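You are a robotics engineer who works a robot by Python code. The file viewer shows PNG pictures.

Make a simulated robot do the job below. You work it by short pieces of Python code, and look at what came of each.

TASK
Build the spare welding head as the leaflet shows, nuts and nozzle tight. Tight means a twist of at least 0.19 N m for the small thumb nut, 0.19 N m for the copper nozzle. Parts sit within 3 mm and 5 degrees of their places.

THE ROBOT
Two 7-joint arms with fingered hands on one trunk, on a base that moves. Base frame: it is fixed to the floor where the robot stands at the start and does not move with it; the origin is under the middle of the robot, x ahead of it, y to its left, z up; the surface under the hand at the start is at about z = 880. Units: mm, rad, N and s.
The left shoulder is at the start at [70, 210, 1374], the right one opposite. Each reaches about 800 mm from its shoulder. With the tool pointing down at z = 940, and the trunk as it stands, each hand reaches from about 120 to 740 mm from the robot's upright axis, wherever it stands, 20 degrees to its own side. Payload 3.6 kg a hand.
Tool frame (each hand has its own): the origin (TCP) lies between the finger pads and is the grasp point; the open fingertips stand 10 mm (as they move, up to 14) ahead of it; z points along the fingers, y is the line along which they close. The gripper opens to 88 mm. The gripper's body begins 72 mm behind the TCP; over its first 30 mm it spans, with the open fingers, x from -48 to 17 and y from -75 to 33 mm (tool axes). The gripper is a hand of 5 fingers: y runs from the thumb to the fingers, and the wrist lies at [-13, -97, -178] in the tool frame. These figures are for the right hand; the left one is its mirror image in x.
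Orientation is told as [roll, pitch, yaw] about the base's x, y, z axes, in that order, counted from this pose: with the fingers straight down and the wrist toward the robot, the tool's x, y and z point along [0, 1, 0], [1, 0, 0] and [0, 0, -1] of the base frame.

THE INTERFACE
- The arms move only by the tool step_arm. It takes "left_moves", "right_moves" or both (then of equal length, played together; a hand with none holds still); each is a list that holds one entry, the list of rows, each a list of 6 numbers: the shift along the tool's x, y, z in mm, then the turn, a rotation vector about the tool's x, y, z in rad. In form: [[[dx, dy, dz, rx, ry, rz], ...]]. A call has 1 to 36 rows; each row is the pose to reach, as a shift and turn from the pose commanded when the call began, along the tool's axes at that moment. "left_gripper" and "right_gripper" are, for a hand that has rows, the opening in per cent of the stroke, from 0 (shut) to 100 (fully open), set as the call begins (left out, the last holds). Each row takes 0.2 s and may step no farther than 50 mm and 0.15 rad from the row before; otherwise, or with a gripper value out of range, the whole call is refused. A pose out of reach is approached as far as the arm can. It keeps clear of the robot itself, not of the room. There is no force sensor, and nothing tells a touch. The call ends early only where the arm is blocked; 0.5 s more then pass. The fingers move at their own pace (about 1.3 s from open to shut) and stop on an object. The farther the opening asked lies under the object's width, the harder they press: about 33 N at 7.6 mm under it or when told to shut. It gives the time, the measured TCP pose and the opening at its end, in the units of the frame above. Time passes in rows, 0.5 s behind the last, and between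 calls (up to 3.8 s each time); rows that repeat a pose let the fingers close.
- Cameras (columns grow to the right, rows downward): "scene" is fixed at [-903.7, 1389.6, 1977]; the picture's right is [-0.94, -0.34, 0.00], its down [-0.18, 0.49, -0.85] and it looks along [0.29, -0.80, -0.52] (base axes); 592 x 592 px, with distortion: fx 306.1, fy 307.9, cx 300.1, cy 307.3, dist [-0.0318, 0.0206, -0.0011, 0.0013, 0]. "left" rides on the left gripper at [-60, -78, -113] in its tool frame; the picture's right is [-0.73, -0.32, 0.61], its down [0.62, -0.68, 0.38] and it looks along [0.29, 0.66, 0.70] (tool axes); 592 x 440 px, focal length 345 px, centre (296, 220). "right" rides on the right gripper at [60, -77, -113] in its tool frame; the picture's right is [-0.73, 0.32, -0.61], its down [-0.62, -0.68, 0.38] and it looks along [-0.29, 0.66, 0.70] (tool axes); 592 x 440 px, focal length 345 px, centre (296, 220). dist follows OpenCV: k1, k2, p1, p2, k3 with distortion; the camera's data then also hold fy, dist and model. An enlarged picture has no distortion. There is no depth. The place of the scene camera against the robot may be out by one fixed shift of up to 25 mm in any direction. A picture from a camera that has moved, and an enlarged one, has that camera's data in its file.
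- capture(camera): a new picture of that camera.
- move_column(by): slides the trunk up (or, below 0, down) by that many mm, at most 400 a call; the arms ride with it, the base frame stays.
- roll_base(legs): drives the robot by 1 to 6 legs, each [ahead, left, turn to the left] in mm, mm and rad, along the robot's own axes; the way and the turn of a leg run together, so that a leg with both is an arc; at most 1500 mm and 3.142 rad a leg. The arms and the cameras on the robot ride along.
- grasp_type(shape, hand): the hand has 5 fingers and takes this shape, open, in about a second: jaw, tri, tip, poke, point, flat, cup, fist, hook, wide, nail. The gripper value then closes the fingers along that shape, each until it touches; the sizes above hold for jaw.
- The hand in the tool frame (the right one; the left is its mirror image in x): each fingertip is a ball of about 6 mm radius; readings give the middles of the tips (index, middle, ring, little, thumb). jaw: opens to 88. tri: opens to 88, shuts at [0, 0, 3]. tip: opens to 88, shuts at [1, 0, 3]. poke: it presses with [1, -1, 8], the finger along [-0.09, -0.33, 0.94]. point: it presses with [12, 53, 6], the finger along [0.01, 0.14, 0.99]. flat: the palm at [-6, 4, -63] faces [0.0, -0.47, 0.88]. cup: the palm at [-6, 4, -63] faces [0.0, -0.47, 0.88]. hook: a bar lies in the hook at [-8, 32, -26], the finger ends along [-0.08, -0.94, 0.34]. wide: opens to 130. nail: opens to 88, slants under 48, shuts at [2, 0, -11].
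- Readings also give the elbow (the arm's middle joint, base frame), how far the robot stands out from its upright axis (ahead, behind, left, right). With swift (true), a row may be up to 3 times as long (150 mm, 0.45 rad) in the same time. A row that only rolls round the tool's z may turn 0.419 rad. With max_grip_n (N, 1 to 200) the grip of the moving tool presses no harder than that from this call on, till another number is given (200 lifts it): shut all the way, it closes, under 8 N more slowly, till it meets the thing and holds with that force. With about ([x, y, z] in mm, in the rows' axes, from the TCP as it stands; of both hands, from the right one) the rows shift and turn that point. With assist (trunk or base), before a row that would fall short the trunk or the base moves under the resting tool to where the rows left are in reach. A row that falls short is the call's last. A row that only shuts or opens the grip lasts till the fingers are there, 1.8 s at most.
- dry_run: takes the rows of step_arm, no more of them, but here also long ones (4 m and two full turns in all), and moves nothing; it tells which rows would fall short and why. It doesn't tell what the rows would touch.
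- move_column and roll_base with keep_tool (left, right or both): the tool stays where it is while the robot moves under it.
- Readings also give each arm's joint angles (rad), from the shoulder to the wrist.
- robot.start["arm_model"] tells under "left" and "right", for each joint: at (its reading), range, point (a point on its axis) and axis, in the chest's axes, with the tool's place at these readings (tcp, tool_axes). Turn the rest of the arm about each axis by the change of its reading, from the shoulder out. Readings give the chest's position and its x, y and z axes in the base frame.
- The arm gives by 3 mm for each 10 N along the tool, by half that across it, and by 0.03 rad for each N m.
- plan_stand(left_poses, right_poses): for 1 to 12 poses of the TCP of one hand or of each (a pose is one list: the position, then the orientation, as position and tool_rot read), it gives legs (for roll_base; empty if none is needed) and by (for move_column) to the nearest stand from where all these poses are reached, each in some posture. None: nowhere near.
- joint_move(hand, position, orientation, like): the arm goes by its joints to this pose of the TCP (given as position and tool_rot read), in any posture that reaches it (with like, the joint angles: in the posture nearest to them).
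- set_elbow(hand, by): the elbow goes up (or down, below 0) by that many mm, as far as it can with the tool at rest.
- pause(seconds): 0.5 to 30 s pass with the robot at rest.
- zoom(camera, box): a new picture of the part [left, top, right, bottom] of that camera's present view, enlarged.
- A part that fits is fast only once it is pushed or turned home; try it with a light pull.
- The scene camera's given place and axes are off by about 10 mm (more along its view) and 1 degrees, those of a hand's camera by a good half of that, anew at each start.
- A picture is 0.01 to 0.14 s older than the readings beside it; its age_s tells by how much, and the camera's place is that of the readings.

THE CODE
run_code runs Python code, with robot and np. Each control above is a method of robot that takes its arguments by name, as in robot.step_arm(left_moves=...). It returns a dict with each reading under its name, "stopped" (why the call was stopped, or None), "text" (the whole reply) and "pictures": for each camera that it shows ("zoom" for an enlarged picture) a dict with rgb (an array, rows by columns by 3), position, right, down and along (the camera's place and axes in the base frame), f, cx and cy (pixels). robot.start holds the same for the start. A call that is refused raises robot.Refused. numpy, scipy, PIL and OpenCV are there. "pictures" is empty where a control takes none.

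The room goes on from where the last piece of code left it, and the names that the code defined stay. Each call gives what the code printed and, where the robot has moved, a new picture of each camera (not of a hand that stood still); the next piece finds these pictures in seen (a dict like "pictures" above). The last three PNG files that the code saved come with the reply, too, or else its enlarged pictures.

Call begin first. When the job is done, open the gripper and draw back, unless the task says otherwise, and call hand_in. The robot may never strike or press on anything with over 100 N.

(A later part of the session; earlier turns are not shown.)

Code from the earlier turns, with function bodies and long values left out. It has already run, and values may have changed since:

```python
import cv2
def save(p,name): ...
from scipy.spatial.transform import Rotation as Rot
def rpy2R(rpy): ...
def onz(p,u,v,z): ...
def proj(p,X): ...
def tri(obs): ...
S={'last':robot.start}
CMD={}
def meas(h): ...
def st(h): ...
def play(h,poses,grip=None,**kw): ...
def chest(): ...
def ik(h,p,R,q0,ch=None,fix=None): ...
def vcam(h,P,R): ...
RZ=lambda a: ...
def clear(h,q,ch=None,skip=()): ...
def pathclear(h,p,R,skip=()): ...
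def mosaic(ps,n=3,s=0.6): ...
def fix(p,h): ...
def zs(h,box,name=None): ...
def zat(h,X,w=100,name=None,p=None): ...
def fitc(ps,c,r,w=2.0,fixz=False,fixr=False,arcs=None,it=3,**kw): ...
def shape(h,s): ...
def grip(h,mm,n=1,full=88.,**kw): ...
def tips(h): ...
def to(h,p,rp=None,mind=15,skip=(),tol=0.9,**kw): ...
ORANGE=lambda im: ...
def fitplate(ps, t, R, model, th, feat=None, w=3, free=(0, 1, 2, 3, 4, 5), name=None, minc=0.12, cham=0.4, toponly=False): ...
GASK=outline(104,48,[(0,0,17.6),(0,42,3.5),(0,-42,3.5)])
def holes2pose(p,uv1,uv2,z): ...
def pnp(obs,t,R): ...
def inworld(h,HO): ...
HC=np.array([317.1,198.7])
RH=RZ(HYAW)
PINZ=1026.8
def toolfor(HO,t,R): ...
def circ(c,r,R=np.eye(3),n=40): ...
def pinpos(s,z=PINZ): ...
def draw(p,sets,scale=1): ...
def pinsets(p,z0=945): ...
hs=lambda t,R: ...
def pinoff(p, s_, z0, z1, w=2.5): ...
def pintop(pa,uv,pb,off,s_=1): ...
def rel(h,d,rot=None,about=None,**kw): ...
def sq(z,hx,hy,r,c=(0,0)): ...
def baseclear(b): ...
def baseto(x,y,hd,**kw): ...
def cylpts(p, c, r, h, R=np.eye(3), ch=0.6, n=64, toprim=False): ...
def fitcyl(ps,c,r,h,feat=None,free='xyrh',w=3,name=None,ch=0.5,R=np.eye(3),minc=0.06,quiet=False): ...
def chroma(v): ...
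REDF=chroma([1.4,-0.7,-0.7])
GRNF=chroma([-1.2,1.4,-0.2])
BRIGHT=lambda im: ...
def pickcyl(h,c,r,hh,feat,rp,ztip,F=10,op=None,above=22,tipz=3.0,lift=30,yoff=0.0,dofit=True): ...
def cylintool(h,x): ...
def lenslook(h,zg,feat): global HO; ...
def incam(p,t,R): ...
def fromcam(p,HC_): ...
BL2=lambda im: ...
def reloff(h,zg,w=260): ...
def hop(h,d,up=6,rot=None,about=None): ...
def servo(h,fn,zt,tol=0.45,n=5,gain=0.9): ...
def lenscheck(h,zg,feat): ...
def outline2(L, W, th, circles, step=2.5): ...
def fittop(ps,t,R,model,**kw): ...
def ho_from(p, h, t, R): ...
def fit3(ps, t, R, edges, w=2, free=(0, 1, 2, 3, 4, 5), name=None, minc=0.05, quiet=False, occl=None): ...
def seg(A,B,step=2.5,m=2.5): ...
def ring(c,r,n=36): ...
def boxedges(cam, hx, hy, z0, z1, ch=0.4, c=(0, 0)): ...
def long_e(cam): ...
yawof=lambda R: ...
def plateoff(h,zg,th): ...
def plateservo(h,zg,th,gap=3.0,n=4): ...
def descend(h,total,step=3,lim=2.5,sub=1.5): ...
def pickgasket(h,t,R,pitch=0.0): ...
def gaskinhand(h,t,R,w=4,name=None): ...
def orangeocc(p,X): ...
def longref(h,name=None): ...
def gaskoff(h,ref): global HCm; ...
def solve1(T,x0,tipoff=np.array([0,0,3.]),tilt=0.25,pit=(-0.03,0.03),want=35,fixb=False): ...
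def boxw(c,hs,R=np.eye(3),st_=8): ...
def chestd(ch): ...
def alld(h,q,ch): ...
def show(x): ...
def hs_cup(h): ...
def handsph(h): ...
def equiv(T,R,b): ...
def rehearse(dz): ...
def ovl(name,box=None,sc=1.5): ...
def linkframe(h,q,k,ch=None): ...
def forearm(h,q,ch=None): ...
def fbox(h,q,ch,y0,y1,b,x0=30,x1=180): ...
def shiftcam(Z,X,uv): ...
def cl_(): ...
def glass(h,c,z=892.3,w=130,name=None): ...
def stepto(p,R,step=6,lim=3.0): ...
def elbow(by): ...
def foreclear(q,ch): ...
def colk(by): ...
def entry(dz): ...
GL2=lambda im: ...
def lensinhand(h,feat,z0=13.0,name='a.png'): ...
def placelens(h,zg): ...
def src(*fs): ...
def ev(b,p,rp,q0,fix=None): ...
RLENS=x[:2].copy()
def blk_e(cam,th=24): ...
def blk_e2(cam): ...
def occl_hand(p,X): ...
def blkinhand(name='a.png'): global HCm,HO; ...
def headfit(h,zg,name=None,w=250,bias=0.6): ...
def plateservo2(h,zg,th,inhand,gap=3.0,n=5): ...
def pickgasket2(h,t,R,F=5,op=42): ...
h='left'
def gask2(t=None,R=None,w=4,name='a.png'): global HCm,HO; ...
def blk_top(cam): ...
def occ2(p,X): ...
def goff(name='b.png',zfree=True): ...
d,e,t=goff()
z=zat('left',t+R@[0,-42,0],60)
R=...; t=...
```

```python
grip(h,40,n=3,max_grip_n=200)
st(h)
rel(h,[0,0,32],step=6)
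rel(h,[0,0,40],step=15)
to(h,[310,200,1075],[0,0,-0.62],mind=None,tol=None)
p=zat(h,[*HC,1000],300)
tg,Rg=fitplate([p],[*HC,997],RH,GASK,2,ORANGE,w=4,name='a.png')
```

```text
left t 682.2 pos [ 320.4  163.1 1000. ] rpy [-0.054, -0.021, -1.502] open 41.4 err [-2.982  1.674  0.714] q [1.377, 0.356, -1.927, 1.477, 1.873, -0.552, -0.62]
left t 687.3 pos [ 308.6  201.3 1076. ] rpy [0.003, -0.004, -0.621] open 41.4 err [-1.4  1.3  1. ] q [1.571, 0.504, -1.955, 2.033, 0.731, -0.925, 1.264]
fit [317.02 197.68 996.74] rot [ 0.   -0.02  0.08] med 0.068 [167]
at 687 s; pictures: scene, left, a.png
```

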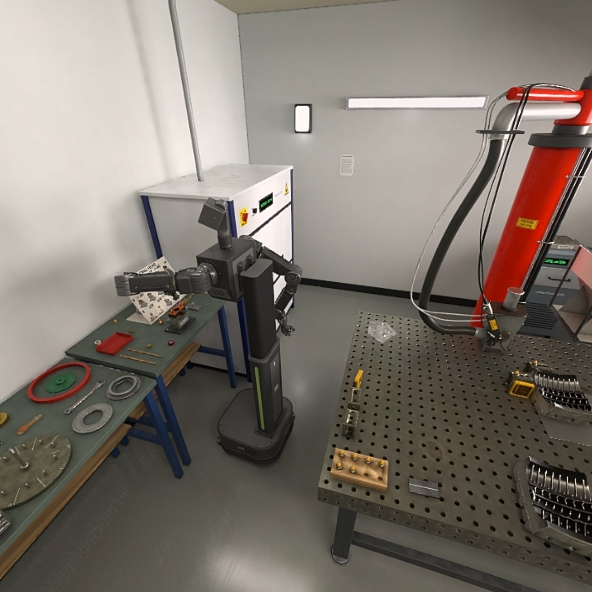

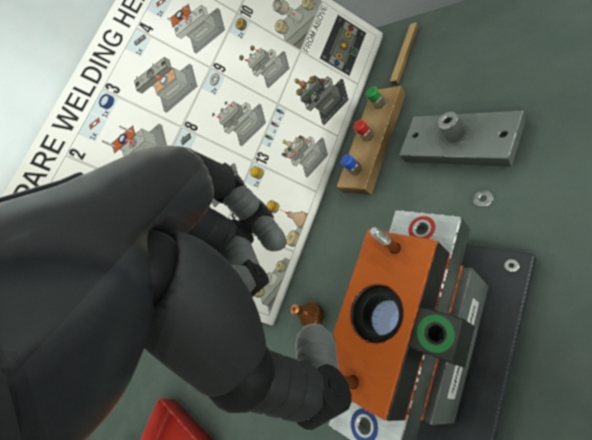

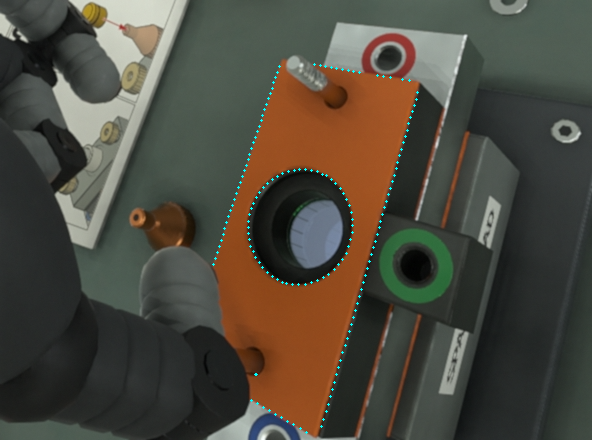

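```python
q=np.array(S['last']['left_joint angles'])
for P in ([250,364,1000],[250,364,892]):
    q,e=ik('left',np.array(P,float),rpy2R([0,0,-0.62]),q);print(P,q.round(2),round(e,1),{k:v[0] for k,v in clear('left',q).items() if v[0]<80})
to(h,[260,340,1070],tol=None)
shape(h,'tri')
to(h,[250,364,960],[0,0,-0.62],tol=None,grip=48/0.88)
x=glass(h,RLENS,w=130);RLENS=x[:2]
def RL2(im): return np.log((im[...,0]+10)/(im[...,1]+10))
c=pickcyl(h,[*RLENS,880],17.15,12.8,RL2,[0,0,-0.62],889.3,F=10,dofit=True)
```

```text
[250, 364, 1000] [ 1.42  1.05 -2.14  2.21  0.38 -0.67  1.14] 0.0 {'head': 76, 'plate': 66}
[250, 364, 892] [ 1.08  0.91 -2.03  1.9   0.07 -0.55  1.3 ] 0.0 {'head': 75, 'table': 3, 'plate': 51, 'clutter': -21}
left t 688.8 pos [ 257.4  340.5 1072.7] rpy [0.003, -0.004, -0.621] open 41.4 err [-2.6  0.5  2.7] q [1.639, 1.021, -2.119, 2.337, 0.623, -0.794, 1.096]
left t 691.9 pos [248.5 363.9 961.3] rpy [0.003, -0.004, -0.621] open 45.9 err [-1.5 -0.1  1.3] q [1.293, 1.0, -2.115, 2.124, 0.234, -0.648, 1.225]
glass [250.888 363.302 892.3    11.785] 0.107 [72]
left t 693.0 pos [248.9 364.  914.9] rpy [0.001, -0.004, -0.622] open 46.0 err [-1.988  0.698  0.6  ] q [1.162, 0.929, -2.089, 1.983, 0.099, -0.595, 1.312]
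cyl [251.86 362.7  880.  ] r 17.15 h 12.80 tilt [0. 0.] med 0.099 [64]
left t 695.3 pos [251.2 362.5 898.7] rpy [0.001, -0.004, -0.621] open 46.0 err [-0.662 -0.204  0.4  ] q [1.11, 0.901, -2.066, 1.918, 0.063, -0.569, 1.332]
left t 696.1 pos [251.4 362.8 892. ] rpy [0.001, -0.004, -0.621] open 46.0 err [-0.462  0.096 -0.3  ] q [1.091, 0.894, -2.059, 1.897, 0.051, -0.559, 1.337]
left t 698.1 pos [251.6 362.7 892.1] rpy [0.001, -0.004, -0.621] open 26.1 err [-0.262 -0.004 -0.2  ] q [1.091, 0.894, -2.059, 1.897, 0.051, -0.559, 1.337]
[[-7.5, 19.4, 3.4], [7.2, 17.8, 3.8], [20.8, -5.9, -52.2], [30.5, -7.2, -56.5], [-0.2, -21.8, 2.3]]
left t 699.4 pos [251.7 364.1 922.5] rpy [0.003, -0.004, -0.621] open 26.2 err [-0.162  1.396  0.2  ] q [1.171, 0.941, -2.077, 1.997, 0.131, -0.599, 1.281]
at 699 s; pictures: scene, left, c.png, b.png
```

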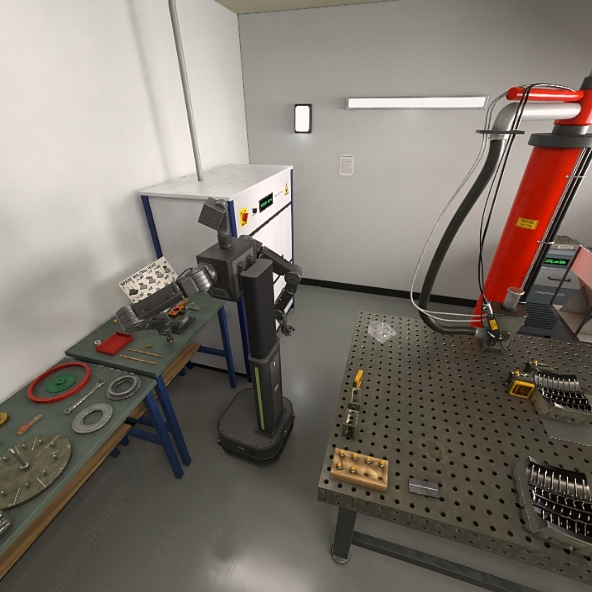

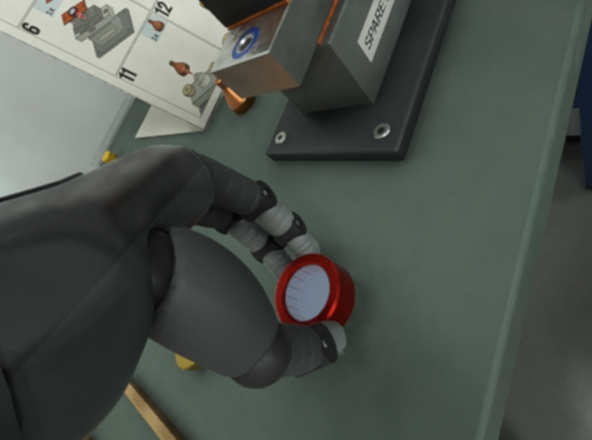

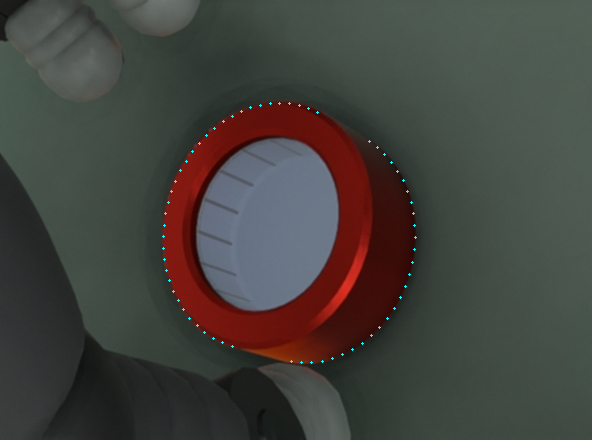

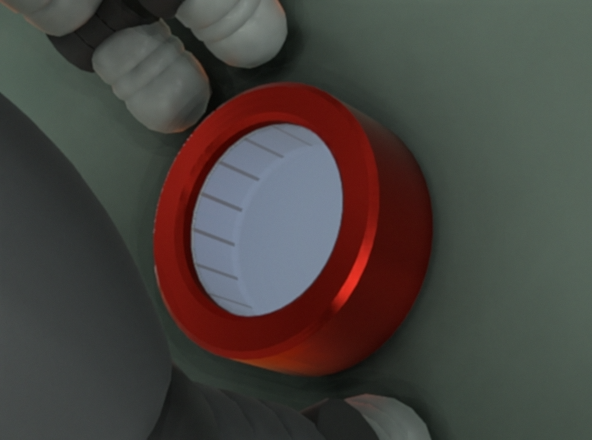

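```python
to(h,[250,364,1050],mind=None,step=20,tol=None)
HCm,HO=lensinhand(h,RL2,z0=12.3,name='c.png')
d=placelens(h,997)
```

```text
left t 701.3 pos [ 248.9  365.  1049.8] rpy [0.003, -0.006, -0.621] open 26.2 err [-1.1  1.  -0.2] q [1.611, 1.094, -2.178, 2.33, 0.543, -0.728, 1.077]
cyl [ 247.28  364.47 1039.91] r 17.15 h 12.80 tilt [ 0.008 -0.01 ] med 0.037 [52]
in tool [ 0.411 -1.795 12.02 ]
left t 704.8 pos [ 316.8  197.4 1050. ] rpy [-0.015, -0.001, -0.621] open 26.1 err [-1.551  1.004  0.   ] q [1.497, 0.48, -1.965, 1.946, 0.684, -0.866, 1.255]
left t 705.9 pos [ 316.5  197.1 1018.5] rpy [-0.018, -0.003, -0.62] open 26.1 err [-1.851  0.704  0.475] q [1.457, 0.459, -2.004, 1.899, 0.616, -0.827, 1.293]
fit [317.57 198.89 997.64] rot [0.    0.    0.079] med 0.076 [85]
off [-0.87 -1.4   9.79]
fit [318.28 198.41 997.69] rot [0.    0.    0.079] med 0.069 [75]
off [-0.59 -0.34  2.63]
fit [316.92 199.11 996.05] rot [0.    0.    0.079] med 0.062 [84]
off [ 0.74 -0.16  1.75]
fit [317.35 198.43 996.74] rot [0.   0.   0.08] med 0.066 [76]
off [-0.64 -0.18  2.88]
fit [318.48 198.24 996.39] rot [0.    0.    0.079] med 0.067 [74]
off [-0.   -0.21  1.52]
at 713 s; pictures: scene, left, c.png, a.png
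```

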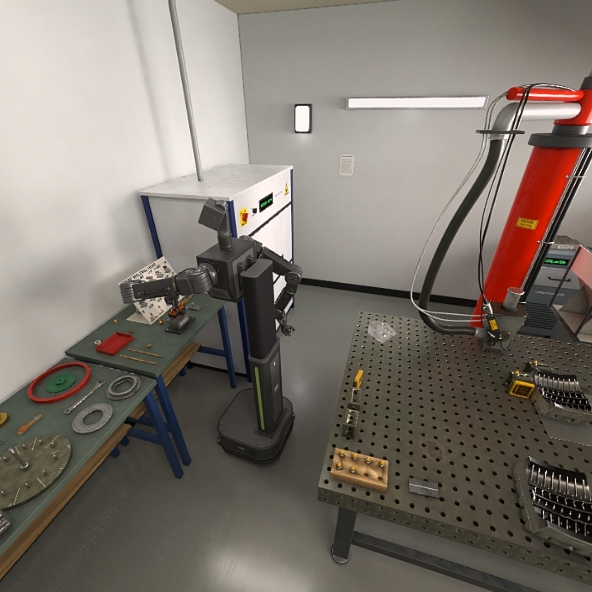

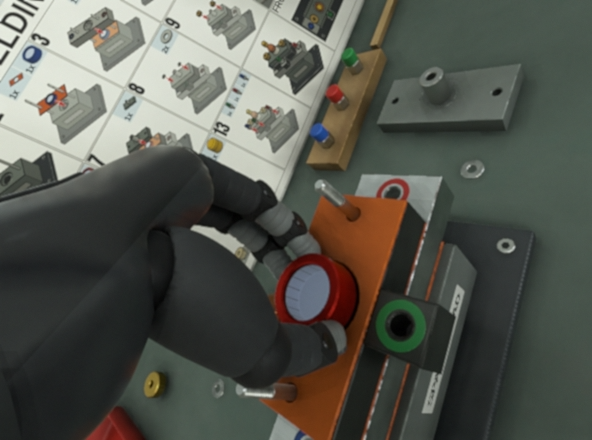

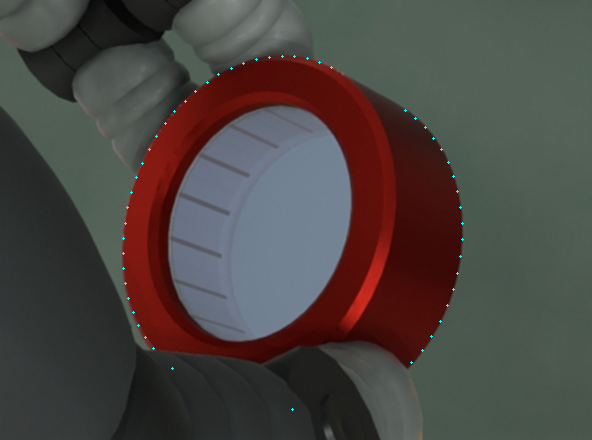

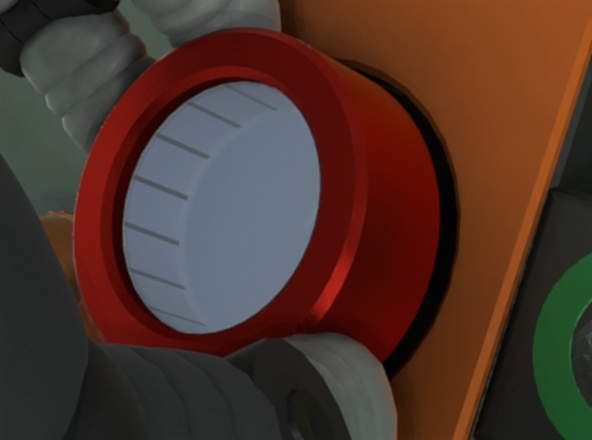

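```python
rel(h,[0,0,-4.5],step=1.5);st(h)
print(reloff(h,997))
zat(h,[*HC,1000],130,'b.png')
grip(h,42,n=4,max_grip_n=200)
rel(h,[0,0,25],step=8)
rel(h,[0,0,40],step=20)
lenscheck(h,997,RL2)
```

```text
left t 714.0 pos [ 318.4  197.8 1006.1] rpy [-0.018, -0.001, -0.62] open 25.3 err [-1.262 -0.604  1.622] q [1.414, 0.459, -1.993, 1.871, 0.59, -0.819, 1.281]
fit [317.2  199.66 996.94] rot [0.   0.   0.08] med 0.05 [66]
off [-0.25 -0.16 -2.06]
[-0.251 -0.163 -2.065]
fit [316.79 198.78 997.29] rot [0.   0.   0.08] med 0.031 [102]
glass [ 317.087  198.645 1004.286   11.665] 0.086 [72] rel [ 0.295 -0.131  7.   ]
at 718 s; pictures: scene, left, b.png, a.png
```

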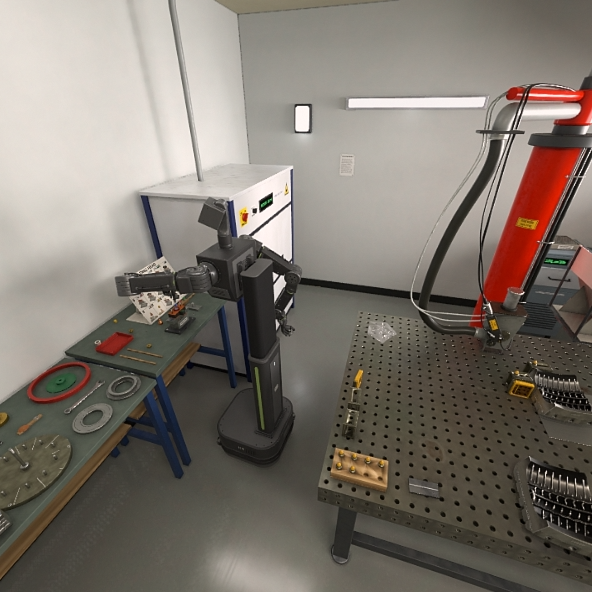

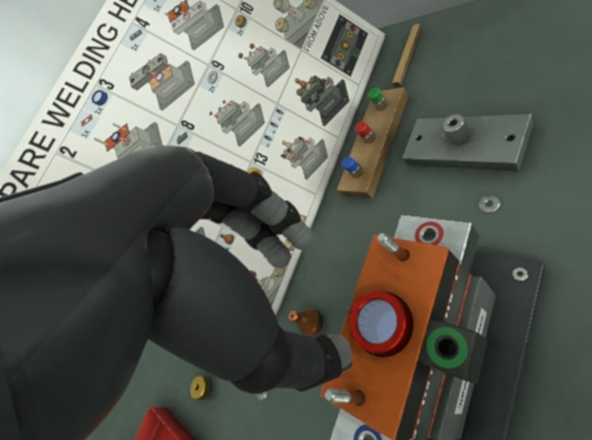

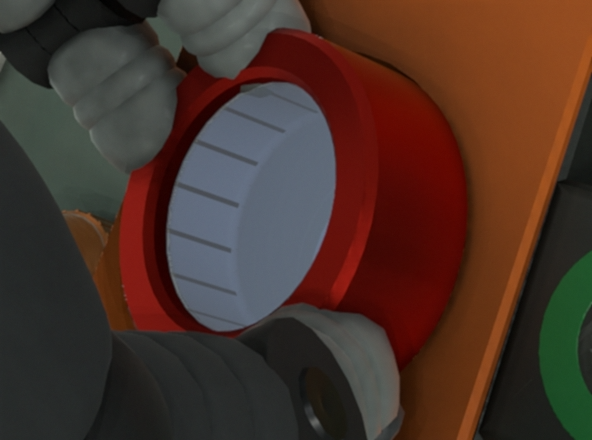

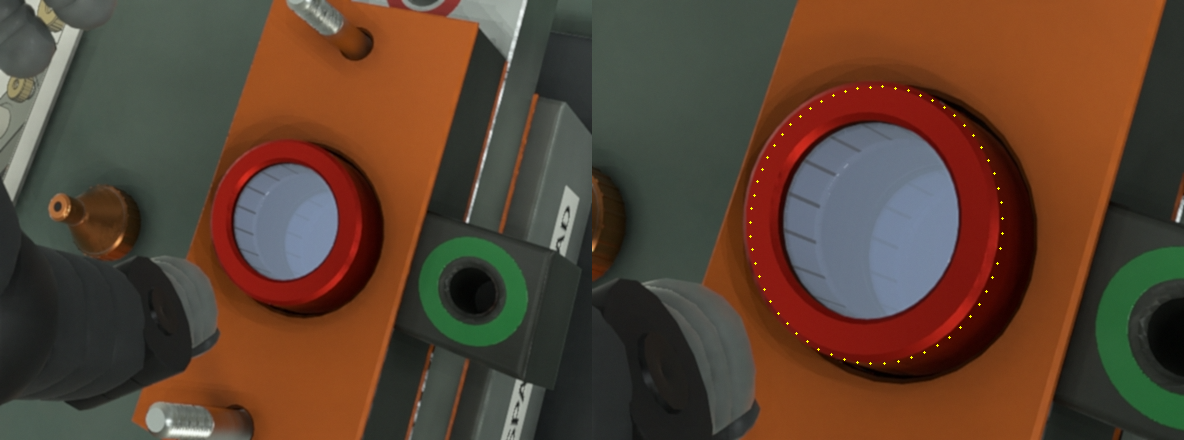

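```python
L1=zs(h,[385,85,560,215],'a.png')
to(h,[320,200,1085],[0,0,-0.62],mind=None,tol=None)
shape(h,'jaw')
cp=chest()[0]
to(h,[cp[0]+470,cp[1]+110,1085],[0,0,-1.0],tol=None)
baseto(-100,-70,0)
to(h,[395,10,1000],[0,0,-1.45],tol=None)
L2=zat(h,[370,0,890],270,'b.png')
```

```text
left t 718.7 pos [ 320.   198.9 1086.4] rpy [-0.011, 0.004, -0.621] open 41.9 err [ 0.  -1.1  1.4] q [1.587, 0.499, -1.943, 1.99, 0.801, -0.892, 1.211]
left t 721.4 pos [ 323.8  314.9 1084.5] rpy [-0.008, 0.0, -1.0] open 85.9 err [ 0.  -0.5 -0.5] q [1.782, 0.827, -2.185, 1.99, 1.349, -0.457, 0.257]
base [-97.4, -63.3, 0.004] [-98.9, -59.4, 1367.8]
left t 724.8 pos [ 395.     6.8 1000.2] rpy [-0.004, 0.001, -1.447] open 85.9 err [ 0.  -3.2  0.2] q [1.417, 0.634, -1.944, 1.571, 1.946, -0.576, -0.815]
at 725 s; pictures: scene, right, left, a.png, b.png
```

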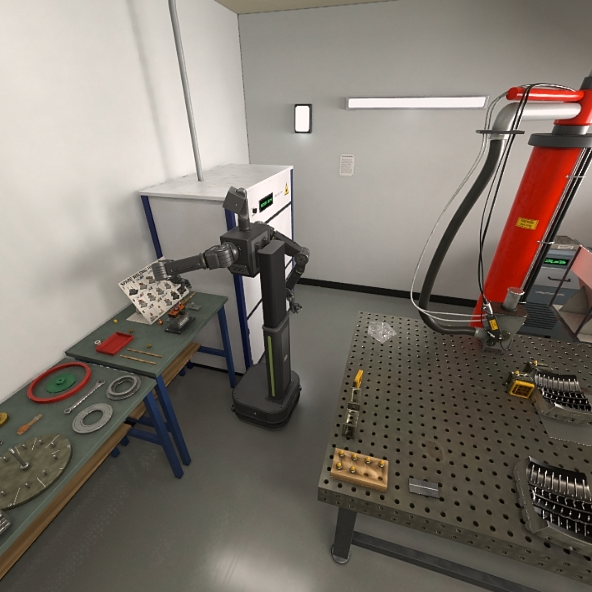

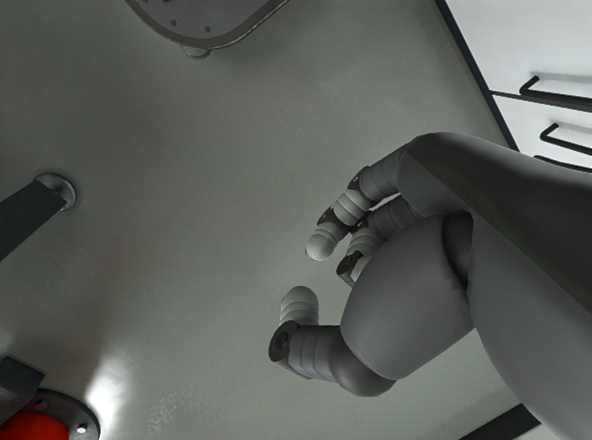

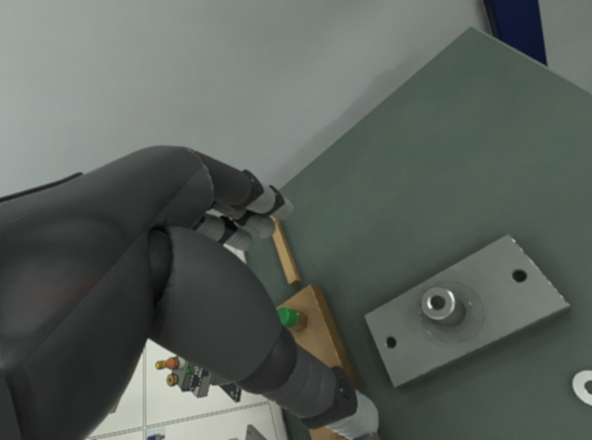

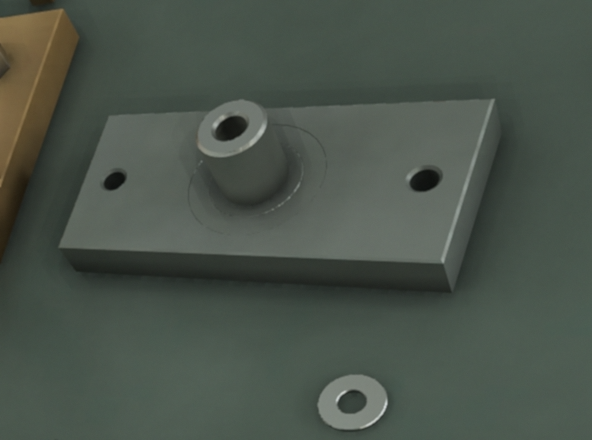

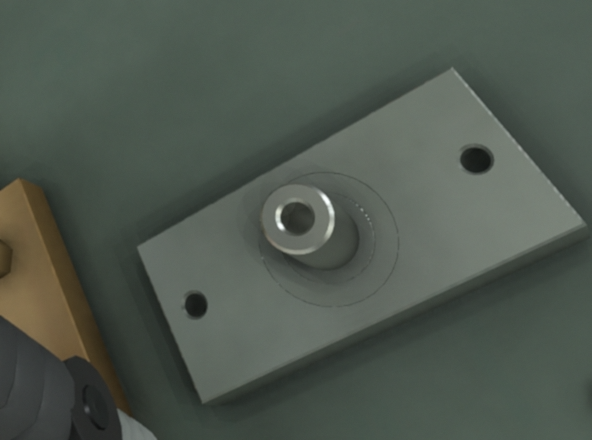

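```python
for nm,o in dict(h1=[(L1,425,180),(L2,476,159)],h2=[(L1,114,180),(L2,195,304)],sp=[(L1,231,127),(L2,297,217)],c1=[(L1,494,99),(L2,454,68)],c2=[(L1,60,248),(L2,203,402)]).items():
    print(nm,*tri(o))
A=onz(L1,443,263,892);B=onz(L1,452,291,880);print(A,B)
t0,R0_=holes2pose(L2,(195,304),(476,159),892)
print(t0,yawof(R0_))
def lid_e(cam,th=12,sp=None):
    return boxedges(cam,24,52,-th,0)+[ring((0,-42,0),3.9,24)+(None,0.7),ring((0,42,0),3.9,24)+(None,0.7)]
for th in (10,12,14):
    print(th,end=' ');tl,Rl=fit3([L1,L2],t0,R0_,lambda c:lid_e(c,th),w=3,free=(0,1,2,5),minc=0.03,name='a.png' if th==12 else None)
print(fitc([L1,L2],tri([(L1,231,127),(L2,297,217)])[0],7.5,w=1.5))
```

```text
h1 [320.11    8.458 894.567] [0.64 0.64]
h2 [404.774  11.533 894.795] [0.78 0.78]
sp [362.302  10.267 920.263] [0.71 0.71]
c1 [311.041 -15.292 895.34 ] [0.73 0.73]
c2 [413.656  35.984 894.221] [0.87 0.87]
[309.814  30.101 892.   ] [309.028  31.238 880.   ]
holes [406.389  11.177 892.   ] [320.46   8.18 892.  ] 85.98161587391864
[363.424   9.678 892.   ] -1.5359309675238297
10 fit3 [362.41   9.29 894.8 ] rot [ 0.     0.    -1.533] med 0.139 300
12 fit3 [362.34  10.36 894.8 ] rot [ 0.     0.    -1.534] med 0.168 303
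14 fit3 [362.37  10.49 894.6 ] rot [ 0.     0.    -1.533] med 0.129 293
(array([362.643,  11.193, 920.907,   8.785]), 0.206, [60, 64])
at 725 s; pictures: a.png
```

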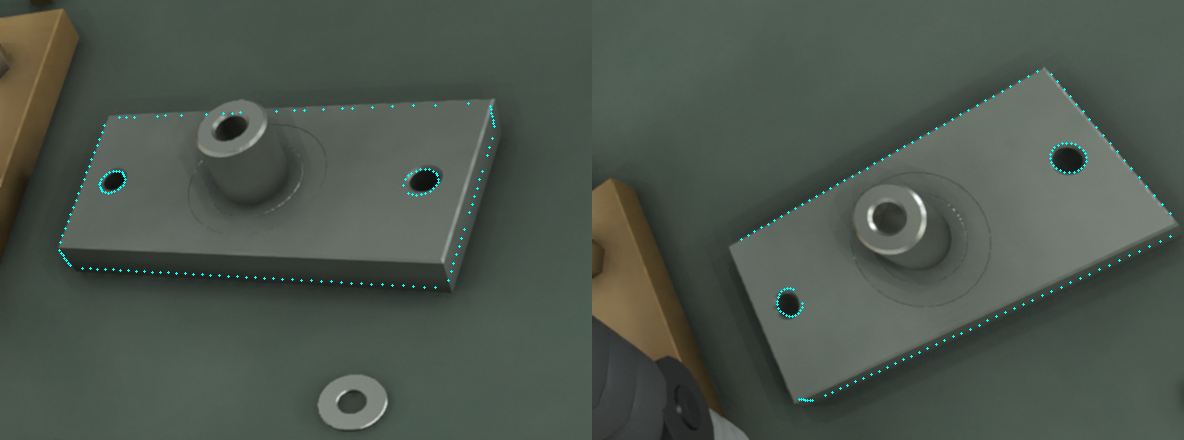

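```python
def lid_e(cam,th=14):
    return boxedges(cam,24,52,-th,0)+[ring((0,-42,0),3.9,24)+(None,0.7),ring((0,42,0),3.9,24)+(None,0.7)]
tl=np.array([362.4,10.5,894.3]);Rl=RZ(-1.533);Rg=rpy2R([0,0,-1.533])
G=tl+Rl@[0,-3,0]
print(pathclear(h,[G[0],G[1],891],Rg))
to(h,[G[0],G[1],935],Rg,mind=None,step=15,grip=66/0.88,max_grip_n=200)
p=zat(h,tl,380);t1,R1=fit3([p],tl,Rl,lid_e,w=2.5,free=(0,1,5),minc=0.03,name='a.png',occl=occl_hand)
assert np.linalg.norm(t1-tl)<3
G=t1+R1@[0,-3,0]
to(h,[G[0],G[1],905],Rg,mind=None,step=8)
descend(h,13.5,step=7,sub=4);st(h);print(tips(h))
```

```text
{'leaf': (106, 2), 'wall': (386, 14), 'cab': (183, 4), 'head': (16, 14), 'table': (2, 1), 'gus1': (153, 14), 'gus2': (150, 5), 'plate': (32, 11), 'clutter': (54, 6)}
left t 726.8 pos [359.8  10.2 934.9] rpy [-0.002, 0.001, -1.535] open 65.8 err [ 0.398 -0.187 -0.1  ] q [1.269, 0.623, -1.957, 1.538, 1.922, -0.513, -0.962]
fit3 [362.22   9.98 894.3 ] rot [ 0.     0.    -1.536] med 0.076 110
left t 729.6 pos [357.6   9.9 906.1] rpy [0.001, -0.007, -1.535] open 65.8 err [-1.624  0.025  1.1  ] q [1.175, 0.593, -1.913, 1.45, 1.939, -0.506, -1.047]
 z 898.5 err [ 1.2 -1.6  0.5] drot [-0.005  0.003 -0.   ] open 65.8
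 z 892.9 err [ 0.1 -0.6  1.4] drot [-0.007 -0.002 -0.002] open 66.1
left t 731.3 pos [359.3   9.3 892.9] rpy [0.002, -0.007, -1.535] open 66.1 err [ 0.076 -0.575  1.4  ] q [1.136, 0.578, -1.894, 1.408, 1.948, -0.508, -1.086]
[[ -5.8  39.    3.5]
 [  8.7  39.3   3.5]
 [ 23.   40.2   1.7]
 [ 35.8  39.9 -11.6]
 [  0.4 -38.8   1.8]]
at 731 s; pictures: scene, left, a.png
```

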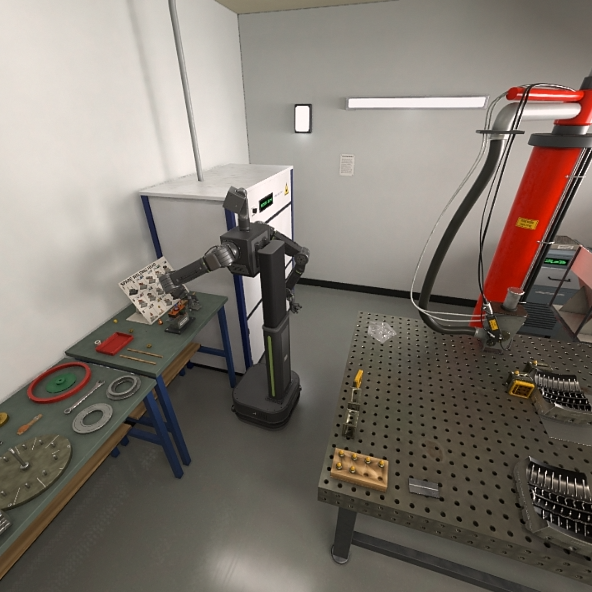

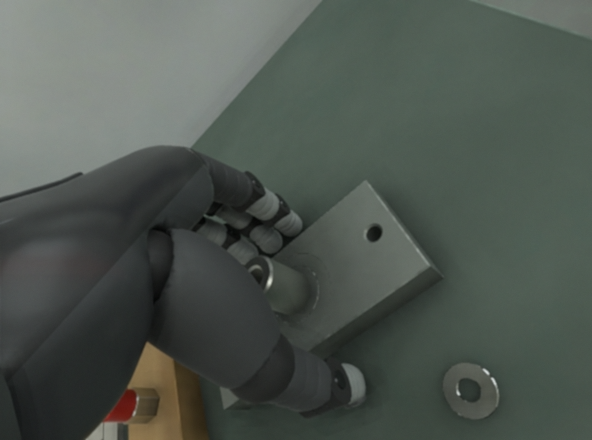

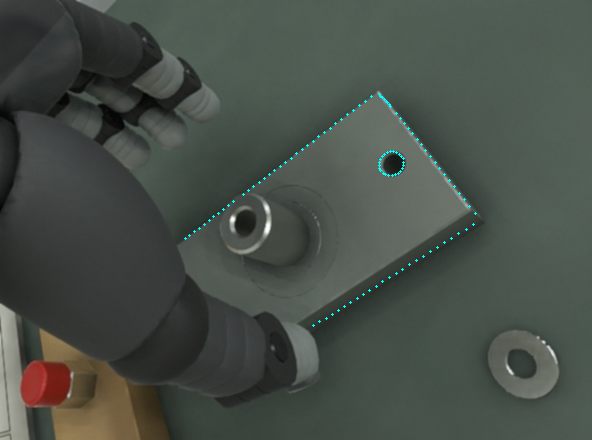

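```python
W2z=zs(h,[420,350,530,432],'c.png')
c0=onz(W2z,*((np.array([470,390])-[420,350])*592/110),881.6)
print(fitc([W2z],c0,9,w=2,fixz=True),fitc([W2z],c0,3.6,w=1.2,fixz=True))
rel(h,[0,0,-1.8],step=2)
play(h,[CMD[h]]*5,grip=0,max_grip_n=30);st(h);print(tips(h))
rel(h,[0,0,12],step=4);st(h)
def lid_e2(cam):
    return lid_e(cam)+[seg((-23.8,-52,-0.2),(-23.8,-5,-0.2))+(None,0.6),seg((-23.8,-51.8,-0.2),(23.8,-51.8,-0.2))+(None,0.4),ring((0,0,25.6),8.6,36)+(None,0.5)]
def occl_lid(p,X):
    f=fix(vcam('left',p['tcp'],p['R']),'left');uv=proj(f,X)
    poly=np.array([[0,0],[200,140],[300,205],[305,232],[275,255],[248,262],[275,310],[290,335],[345,345],[362,375],[350,400],[300,410],[262,398],[215,380],[150,330],[150,440],[0,440]],np.float32)
    return np.array([cv2.pointPolygonTest(poly,(float(a),float(b)),False)>=0 for a,b in uv])
p=zs(h,[150,130,530,412]);t2,R2=fit3([p],t1+[0,0,12],R1,lid_e2,w=2.5,minc=0.03,name='a.png',occl=occl_lid)
HO=ho_from(p,h,t2,R2);print(HO[0])
```

```text
(array([323.022,  66.513, 881.6  ,   8.053]), 0.044, [72]) (array([323.05 ,  66.5  , 881.6  ,   3.404]), 0.0, [72])
left t 734.3 pos [357.8   9.8 890.4] rpy [0.0, -0.005, -1.533] open 35.4 err [-1.424 -0.075  0.7  ] q [1.131, 0.576, -1.89, 1.4, 1.95, -0.511, -1.093]
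[[ -3.9  28.    2.7]
 [  9.6  27.9   3.8]
 [ 23.7  27.   -0.2]
 [ 35.9  21.6  -9.6]
 [ -2.5 -26.5   1.8]]
left t 735.5 pos [358.5   9.5 902.9] rpy [0.0, -0.005, -1.533] open 34.4 err [-0.724 -0.375  1.2  ] q [1.182, 0.588, -1.929, 1.445, 1.955, -0.497, -1.058]
fit3 [362.42  12.4  908.8 ] rot [-0.007 -0.004 -1.513] med 0.046 142
[ 3.924 -1.597 -7.009]
at 736 s; pictures: scene, left, c.png, a.png
```

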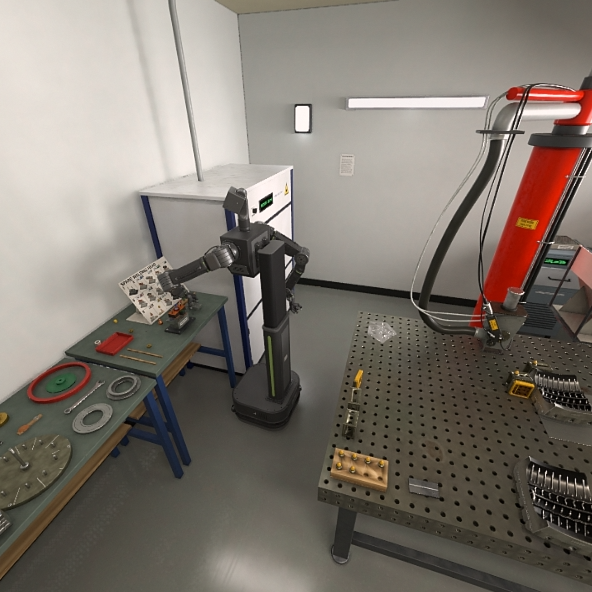

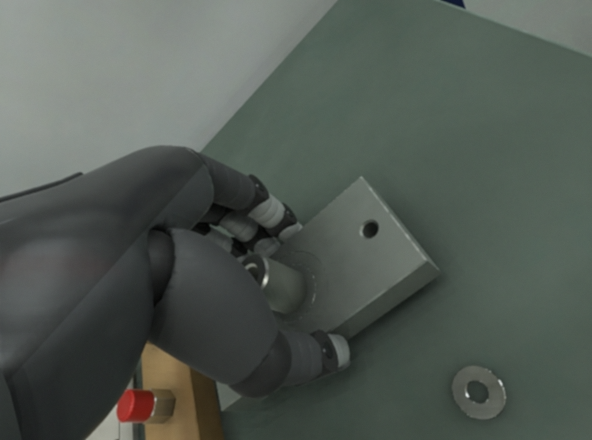

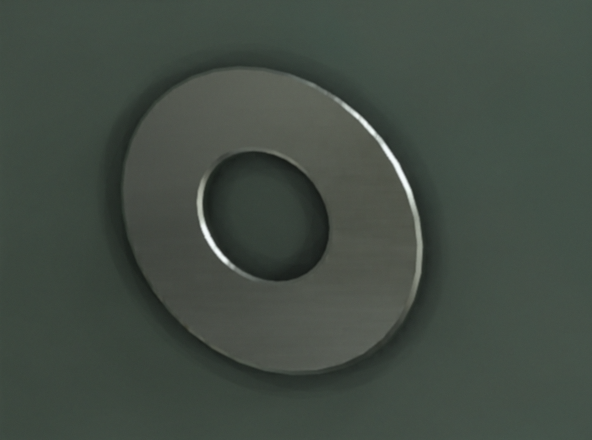

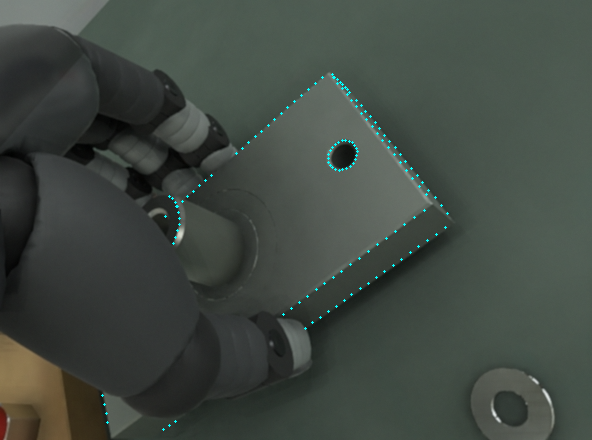

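```python
def lidinhand(name='a.png'):
    global HO,HCm
    P_,R_=meas('left');t=P_+R_@HO[0];R=R_@HO[1]
    p=zs('left',[150,130,530,412]);t,R=fit3([p],t,R,lid_e2,w=2.5,minc=0.03,occl=occl_lid,quiet=True)
    t,R=fit3([p],t,R,lid_e2,w=1.2,minc=0.03,occl=occl_lid,name=name)
    HO=ho_from(p,'left',t,R);HCm=incam(p,t,R);print('in tool',HO[0],Rot.from_matrix(HO[1].T@rpy2R([0,0,0]).T).as_rotvec().round(3));return p
rel(h,[0,0,40],step=10)
to(h,[365,10,1070],mind=None,step=20,tol=None)
baseto(-180,-70,0)
to(h,[310,110,1075],[0,0,-0.7],step=20,astep=0.08,tol=None)
to(h,[317,195,1070],[0,0,0.06],step=20,astep=0.08,tol=None)
p=lidinhand()
Pt,Rt=toolfor(HO,[*HC,PINZ+14+8],RH)
to(h,Pt,Rt,mind=None,step=8,tol=None)
p=lidinhand();q,tg,Rg=headfit(h,998,name='b.png',bias=0)
```

```text
left t 738.8 pos [ 365.9   10.5 1071.4] rpy [0.001, -0.007, -1.533] open 34.4 err [0.9 0.5 1.4] q [1.574, 0.742, -1.925, 1.794, 1.941, -0.679, -0.744]
base [-182.0, -72.7, 0.002] [-178.9, -70.6, 1358.6]
left t 744.2 pos [ 308.8  109.1 1073.7] rpy [0.004, 0.0, -0.706] open 34.9 err [-1.2 -0.9 -1.3] q [1.663, 1.021, -2.061, 1.998, 1.115, -0.576, 0.503]
left t 746.8 pos [ 315.4  193.8 1070.2] rpy [0.004, -0.002, 0.06] open 34.9 err [-1.6 -1.2  0.2] q [1.541, 1.143, -1.941, 2.079, 0.682, -0.983, 1.344]
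fit3 [ 312.65  195.89 1077.61] rot [-0.024  0.014  0.097] med 0.078 123
in tool [ 3.876 -1.948 -6.609] [ 0.028 -0.015 -0.038]
left t 748.4 pos [ 317.5  193.5 1041.5] rpy [0.026, -0.018, 0.04] open 34.7 err [-1.801 -1.6   -0.614] q [1.466, 1.11, -1.951, 2.035, 0.579, -0.951, 1.384]
fit3 [ 314.37  195.24 1052.82] rot [0.008 0.007 0.066] med 0.053 119
in tool [  4.098  -4.261 -10.623] [ 0.018 -0.026 -0.025]
fit [ 316.24  194.43 1000.89] rot [0.   0.   0.08] med 0.038 [51]
at 748 s; pictures: scene, right, left, a.png, b.png
```

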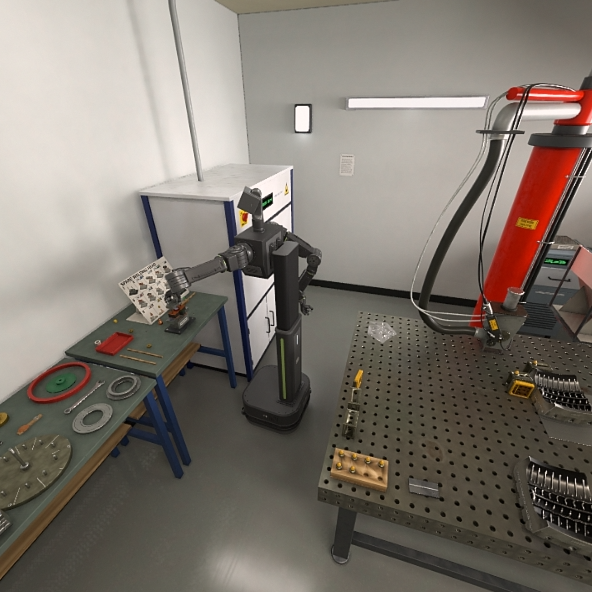

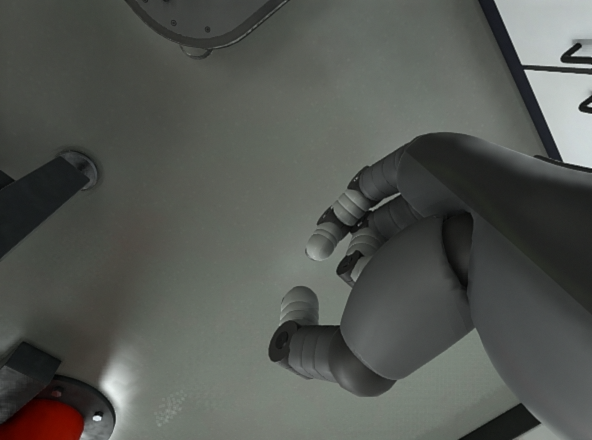

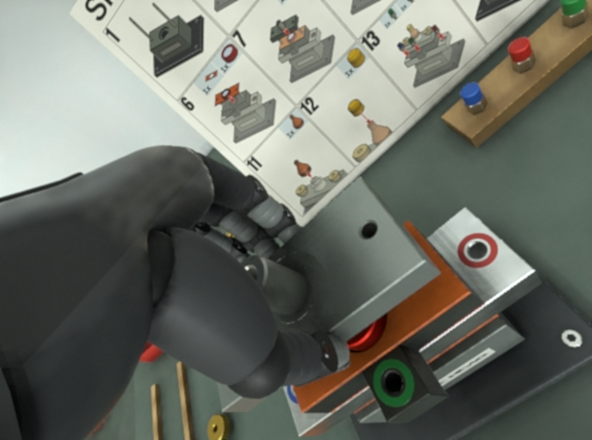

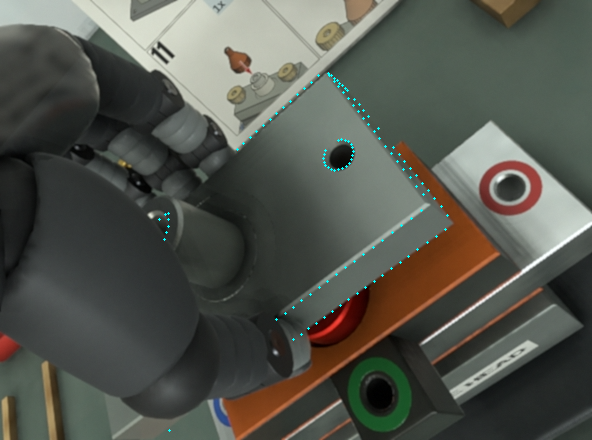

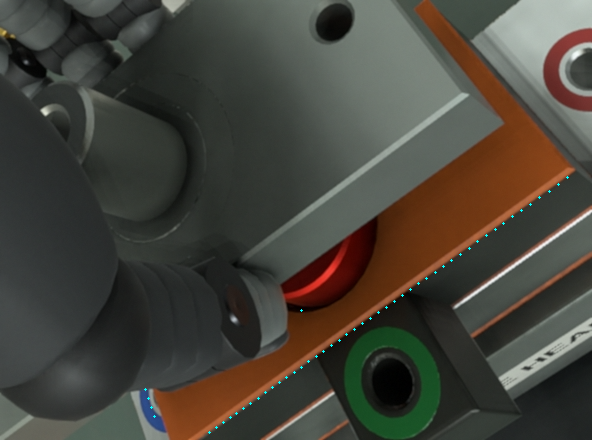

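```python
Z1=zs(h,[320,165,480,284]);Z2=zs(h,[190,350,310,439]);Z3=zs(h,[230,235,340,317]);Z4=zs(h,[380,200,560,334])
save(mosaic([Z1,Z2,Z3,Z4],2,1),'a.png')
```

```text
at 748 s; pictures: a.png
```

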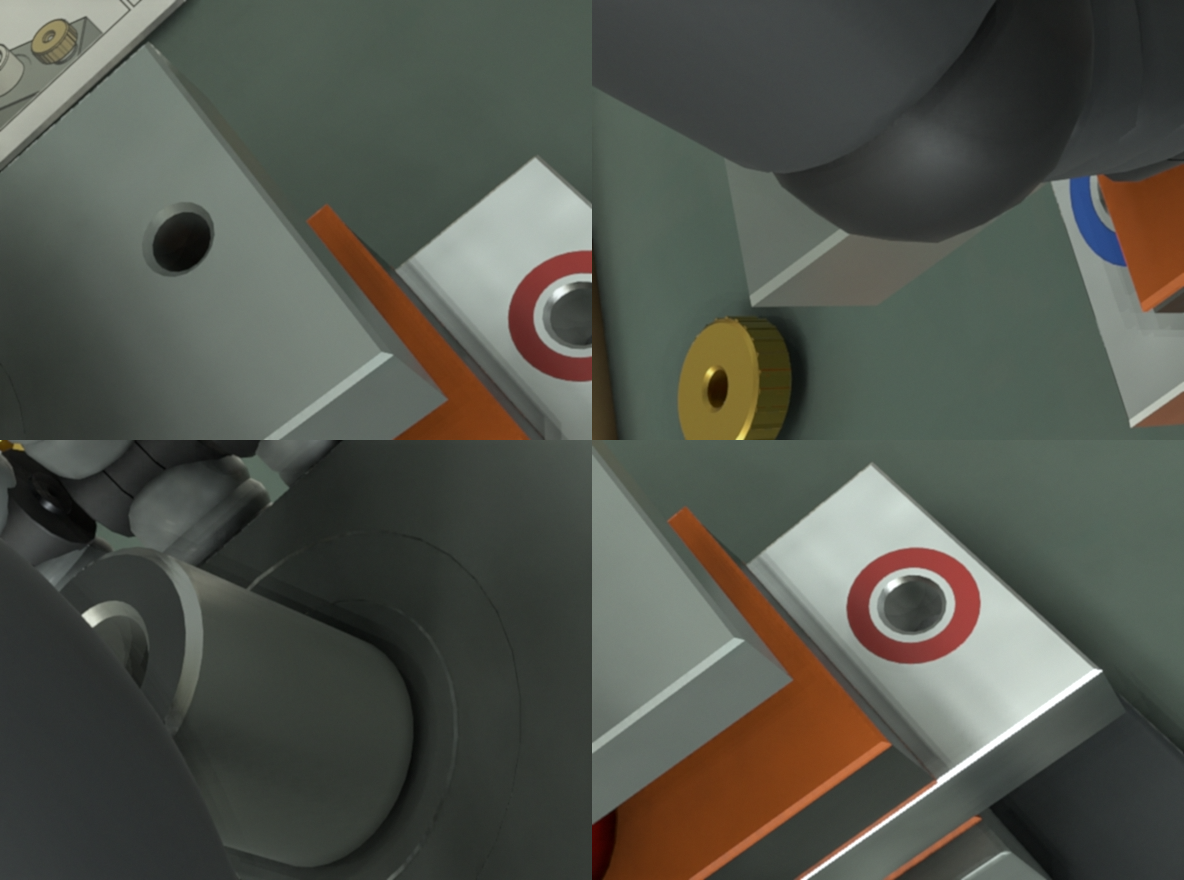

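```python
t,R=fromcam(Z1,HCm)
for zb in (-13.2,-14,-15):
    obs=[(Z1,150,44,(24,-52,-0.8)),(Z1,393,355,(-24,-52,-0.8)),(Z1,448,400,(-24,-52,zb)),(Z1,178,239,(0,-42,0)),(Z2,160,306,(-24,52,-0.8)),(Z2,288,304,(-24,52,zb))]
    t1,R1=pnp(obs,t,R);print(zb,t1,Rot.from_matrix(R1).as_euler('xyz').round(3),ho_from(Z1,h,t1,R1)[0])
# head from the long plate and gasket corners
obs=[(Z4,279,24,(24,-79,-0.8)),(Z4,510,231,(-24,-79,-0.8)),(Z4,321,165,(0,-67,0)),(Z2,538,428,(-24,79,-0.8)),(Z4,298,304,(-24,-52,27.6)),(Z4,92,67,(24,-52,27.6)),(Z2,551,311,(-24,52,27.6))]
t3,R3=pnp(obs,np.array([*HC,969]),RH);print(t3,Rot.from_matrix(R3).as_euler('xyz').round(3))
```

```text
pnp res 9.4
-13.2 [ 316.871  195.84  1048.513] [-0.024  0.021  0.045] [ 4.481 -1.812 -6.26 ]
pnp res 6.6
-14 [ 317.143  196.012 1048.365] [-0.013  0.012  0.05 ] [ 4.637 -1.536 -6.103]
pnp res 3.4
-15 [ 317.48   196.212 1048.174] [ 0.003 -0.     0.057] [ 4.819 -1.194 -5.901]
pnp res 3.4
[318.249 196.323 968.435] [ 0.012 -0.011  0.089]
at 748 s; pictures: none, as the robot has not moved
```

```python
for zb in (-15.2,-15.6,-16,-16.5):
  for zc in (-0.8,-0.4):
    obs=[(Z1,150,44,(24,-52,zc)),(Z1,393,355,(-24,-52,zc)),(Z1,448,400,(-24,-52,zb)),(Z1,178,239,(0,-42,0)),(Z2,160,306,(-24,52,zc)),(Z2,288,304,(-24,52,zb))]
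    t1,R1=pnp(obs,t,R);print(zb,zc,t1,Rot.from_matrix(R1).as_euler('xyz').round(3),ho_from(Z1,h,t1,R1)[0])
for th in (14,15,16):
    print(th,end=' ');fit3([L1],[362.4,10.5,880+th],Rl,lambda c:lid_e(c,th),w=2,free=(0,1,2,5),minc=0.03)
```

```text
pnp res 2.8
-15.2 -0.8 [ 317.546  196.25  1048.136] [ 0.006 -0.003  0.058] [ 4.852 -1.127 -5.861]
pnp res 1.4
-15.2 -0.4 [ 317.643  196.31  1047.775] [ 0.01  -0.007  0.06 ] [ 4.899 -1.035 -5.496]
pnp res 1.6
-15.6 -0.8 [ 317.677  196.322 1048.061] [ 0.013 -0.009  0.061] [ 4.917 -0.995 -5.781]
pnp res 1.2
-15.6 -0.4 [ 317.774  196.381 1047.698] [ 0.017 -0.013  0.062] [ 4.963 -0.902 -5.415]
pnp res 0.8
-16 -0.8 [ 317.805  196.389 1047.987] [ 0.019 -0.015  0.063] [ 4.977 -0.866 -5.703]
pnp res 1.9
-16 -0.4 [ 317.903  196.448 1047.623] [ 0.024 -0.019  0.065] [ 5.022 -0.772 -5.336]
pnp res 1.7
-16.5 -0.8 [ 317.96   196.466 1047.896] [ 0.028 -0.022  0.066] [ 5.045 -0.709 -5.608]
pnp res 2.7
-16.5 -0.4 [ 318.059  196.523 1047.532] [ 0.032 -0.027  0.068] [ 5.089 -0.615 -5.241]
14 fit3 [360.27  12.25 897.93] rot [ 0.     0.    -1.535] med 0.105 167
15 fit3 [360.61  11.48 897.62] rot [ 0.     0.    -1.533] med 0.147 176
16 fit3 [361.08  10.66 896.9 ] rot [ 0.     0.    -1.532] med 0.069 175
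at 748 s; pictures: none, as the robot has not moved
```

```python
def lid_e2(cam):
    return [seg((-23.9,-52,-15.9),(-23.9,-12,-15.9))+(None,1),seg((-23.9,36,-15.9),(-23.9,52,-15.9),1.5,1.5)+(None,1),
      seg((23.6,-52,-0.4),(23.6,-22,-0.4))+(None,1),seg((-24,-51.9,-15.9),(10,-51.9,-15.9))+(None,1),
      seg((-24,51.9,-0.3),(-8,51.9,-0.3),1.5,1.5)+(None,1),seg((-24,52,-16),(-24,52,-0.8),1.5,1.5)+(None,1),ring((0,-42,0),4.1,24)+(None,0.7)]
def lidinhand(name='a.png'):
    global HO,HCm
    p=zs('left',[170,160,500,425-20]);p2=zs('left',[190,350,310,439]);t,R=fromcam(p,HCm)
    t,R=fit3([p,p2],t,R,lid_e2,w=1.2,minc=0.03,quiet=True)
    t,R=fit3([p,p2],t,R,lid_e2,w=0.8,minc=0.03,name=name)
    HO=ho_from(p,'left',t,R);HCm=incam(p,t,R);print('in tool',HO[0],Rot.from_matrix(HO[1].T@rpy2R([0,0,0]).T).as_rotvec().round(3));return p
obs=[(Z1,150,44,(24,-52,-0.8)),(Z1,393,355,(-24,-52,-0.8)),(Z1,448,400,(-24,-52,-16)),(Z1,178,239,(0,-42,0)),(Z2,160,306,(-24,52,-0.8)),(Z2,288,304,(-24,52,-16))]
t1,R1=pnp(obs,t,R);HCm=incam(Z1,t1,R1)
lidinhand()
def head_e(cam):
    return [ring((0,-67,0),9.65,48)+(REDF,1.5),ring((-36,0,26),9.65,48)+(GRNF,1.5),seg((-24,-78.9,-0.3),(24,-78.9,-0.3))+(None,1),seg((23.6,-79,-0.4),(23.6,-60,-0.4))+(None,1),
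            seg((-23.9,-52,26.2),(-23.9,-14,26.2))+(ORANGE,1),seg((-23.9,20,26.2),(-23.9,52,26.2))+(ORANGE,1),seg((-24,78.9,-0.3),(0,78.9,-0.3))+(None,0.7)]
def headref(name='b.png'):
    q=zs('left',[270,195,590,433]);t,R=fit3([q],[HC[0],HC[1]-1,969],RH,head_e,w=3,free=(0,1,2,5),minc=0.03,quiet=True)
    t,R=fit3([q],t,R,head_e,w=1,free=(0,1,2,5),minc=0.03,name=name);return q,t,R
q,t3,R3=headref()
```

```text
pnp res 0.8
fit3 [ 317.35  196.08 1048.57] rot [ 0.007 -0.016  0.058] med 0.049 92
in tool [ 4.706 -1.32  -6.306] [ 0.019 -0.002 -0.018]
fit3 [318.22 196.27 968.24] rot [0.    0.    0.092] med 0.152 148
at 748 s; pictures: a.png, b.png
```

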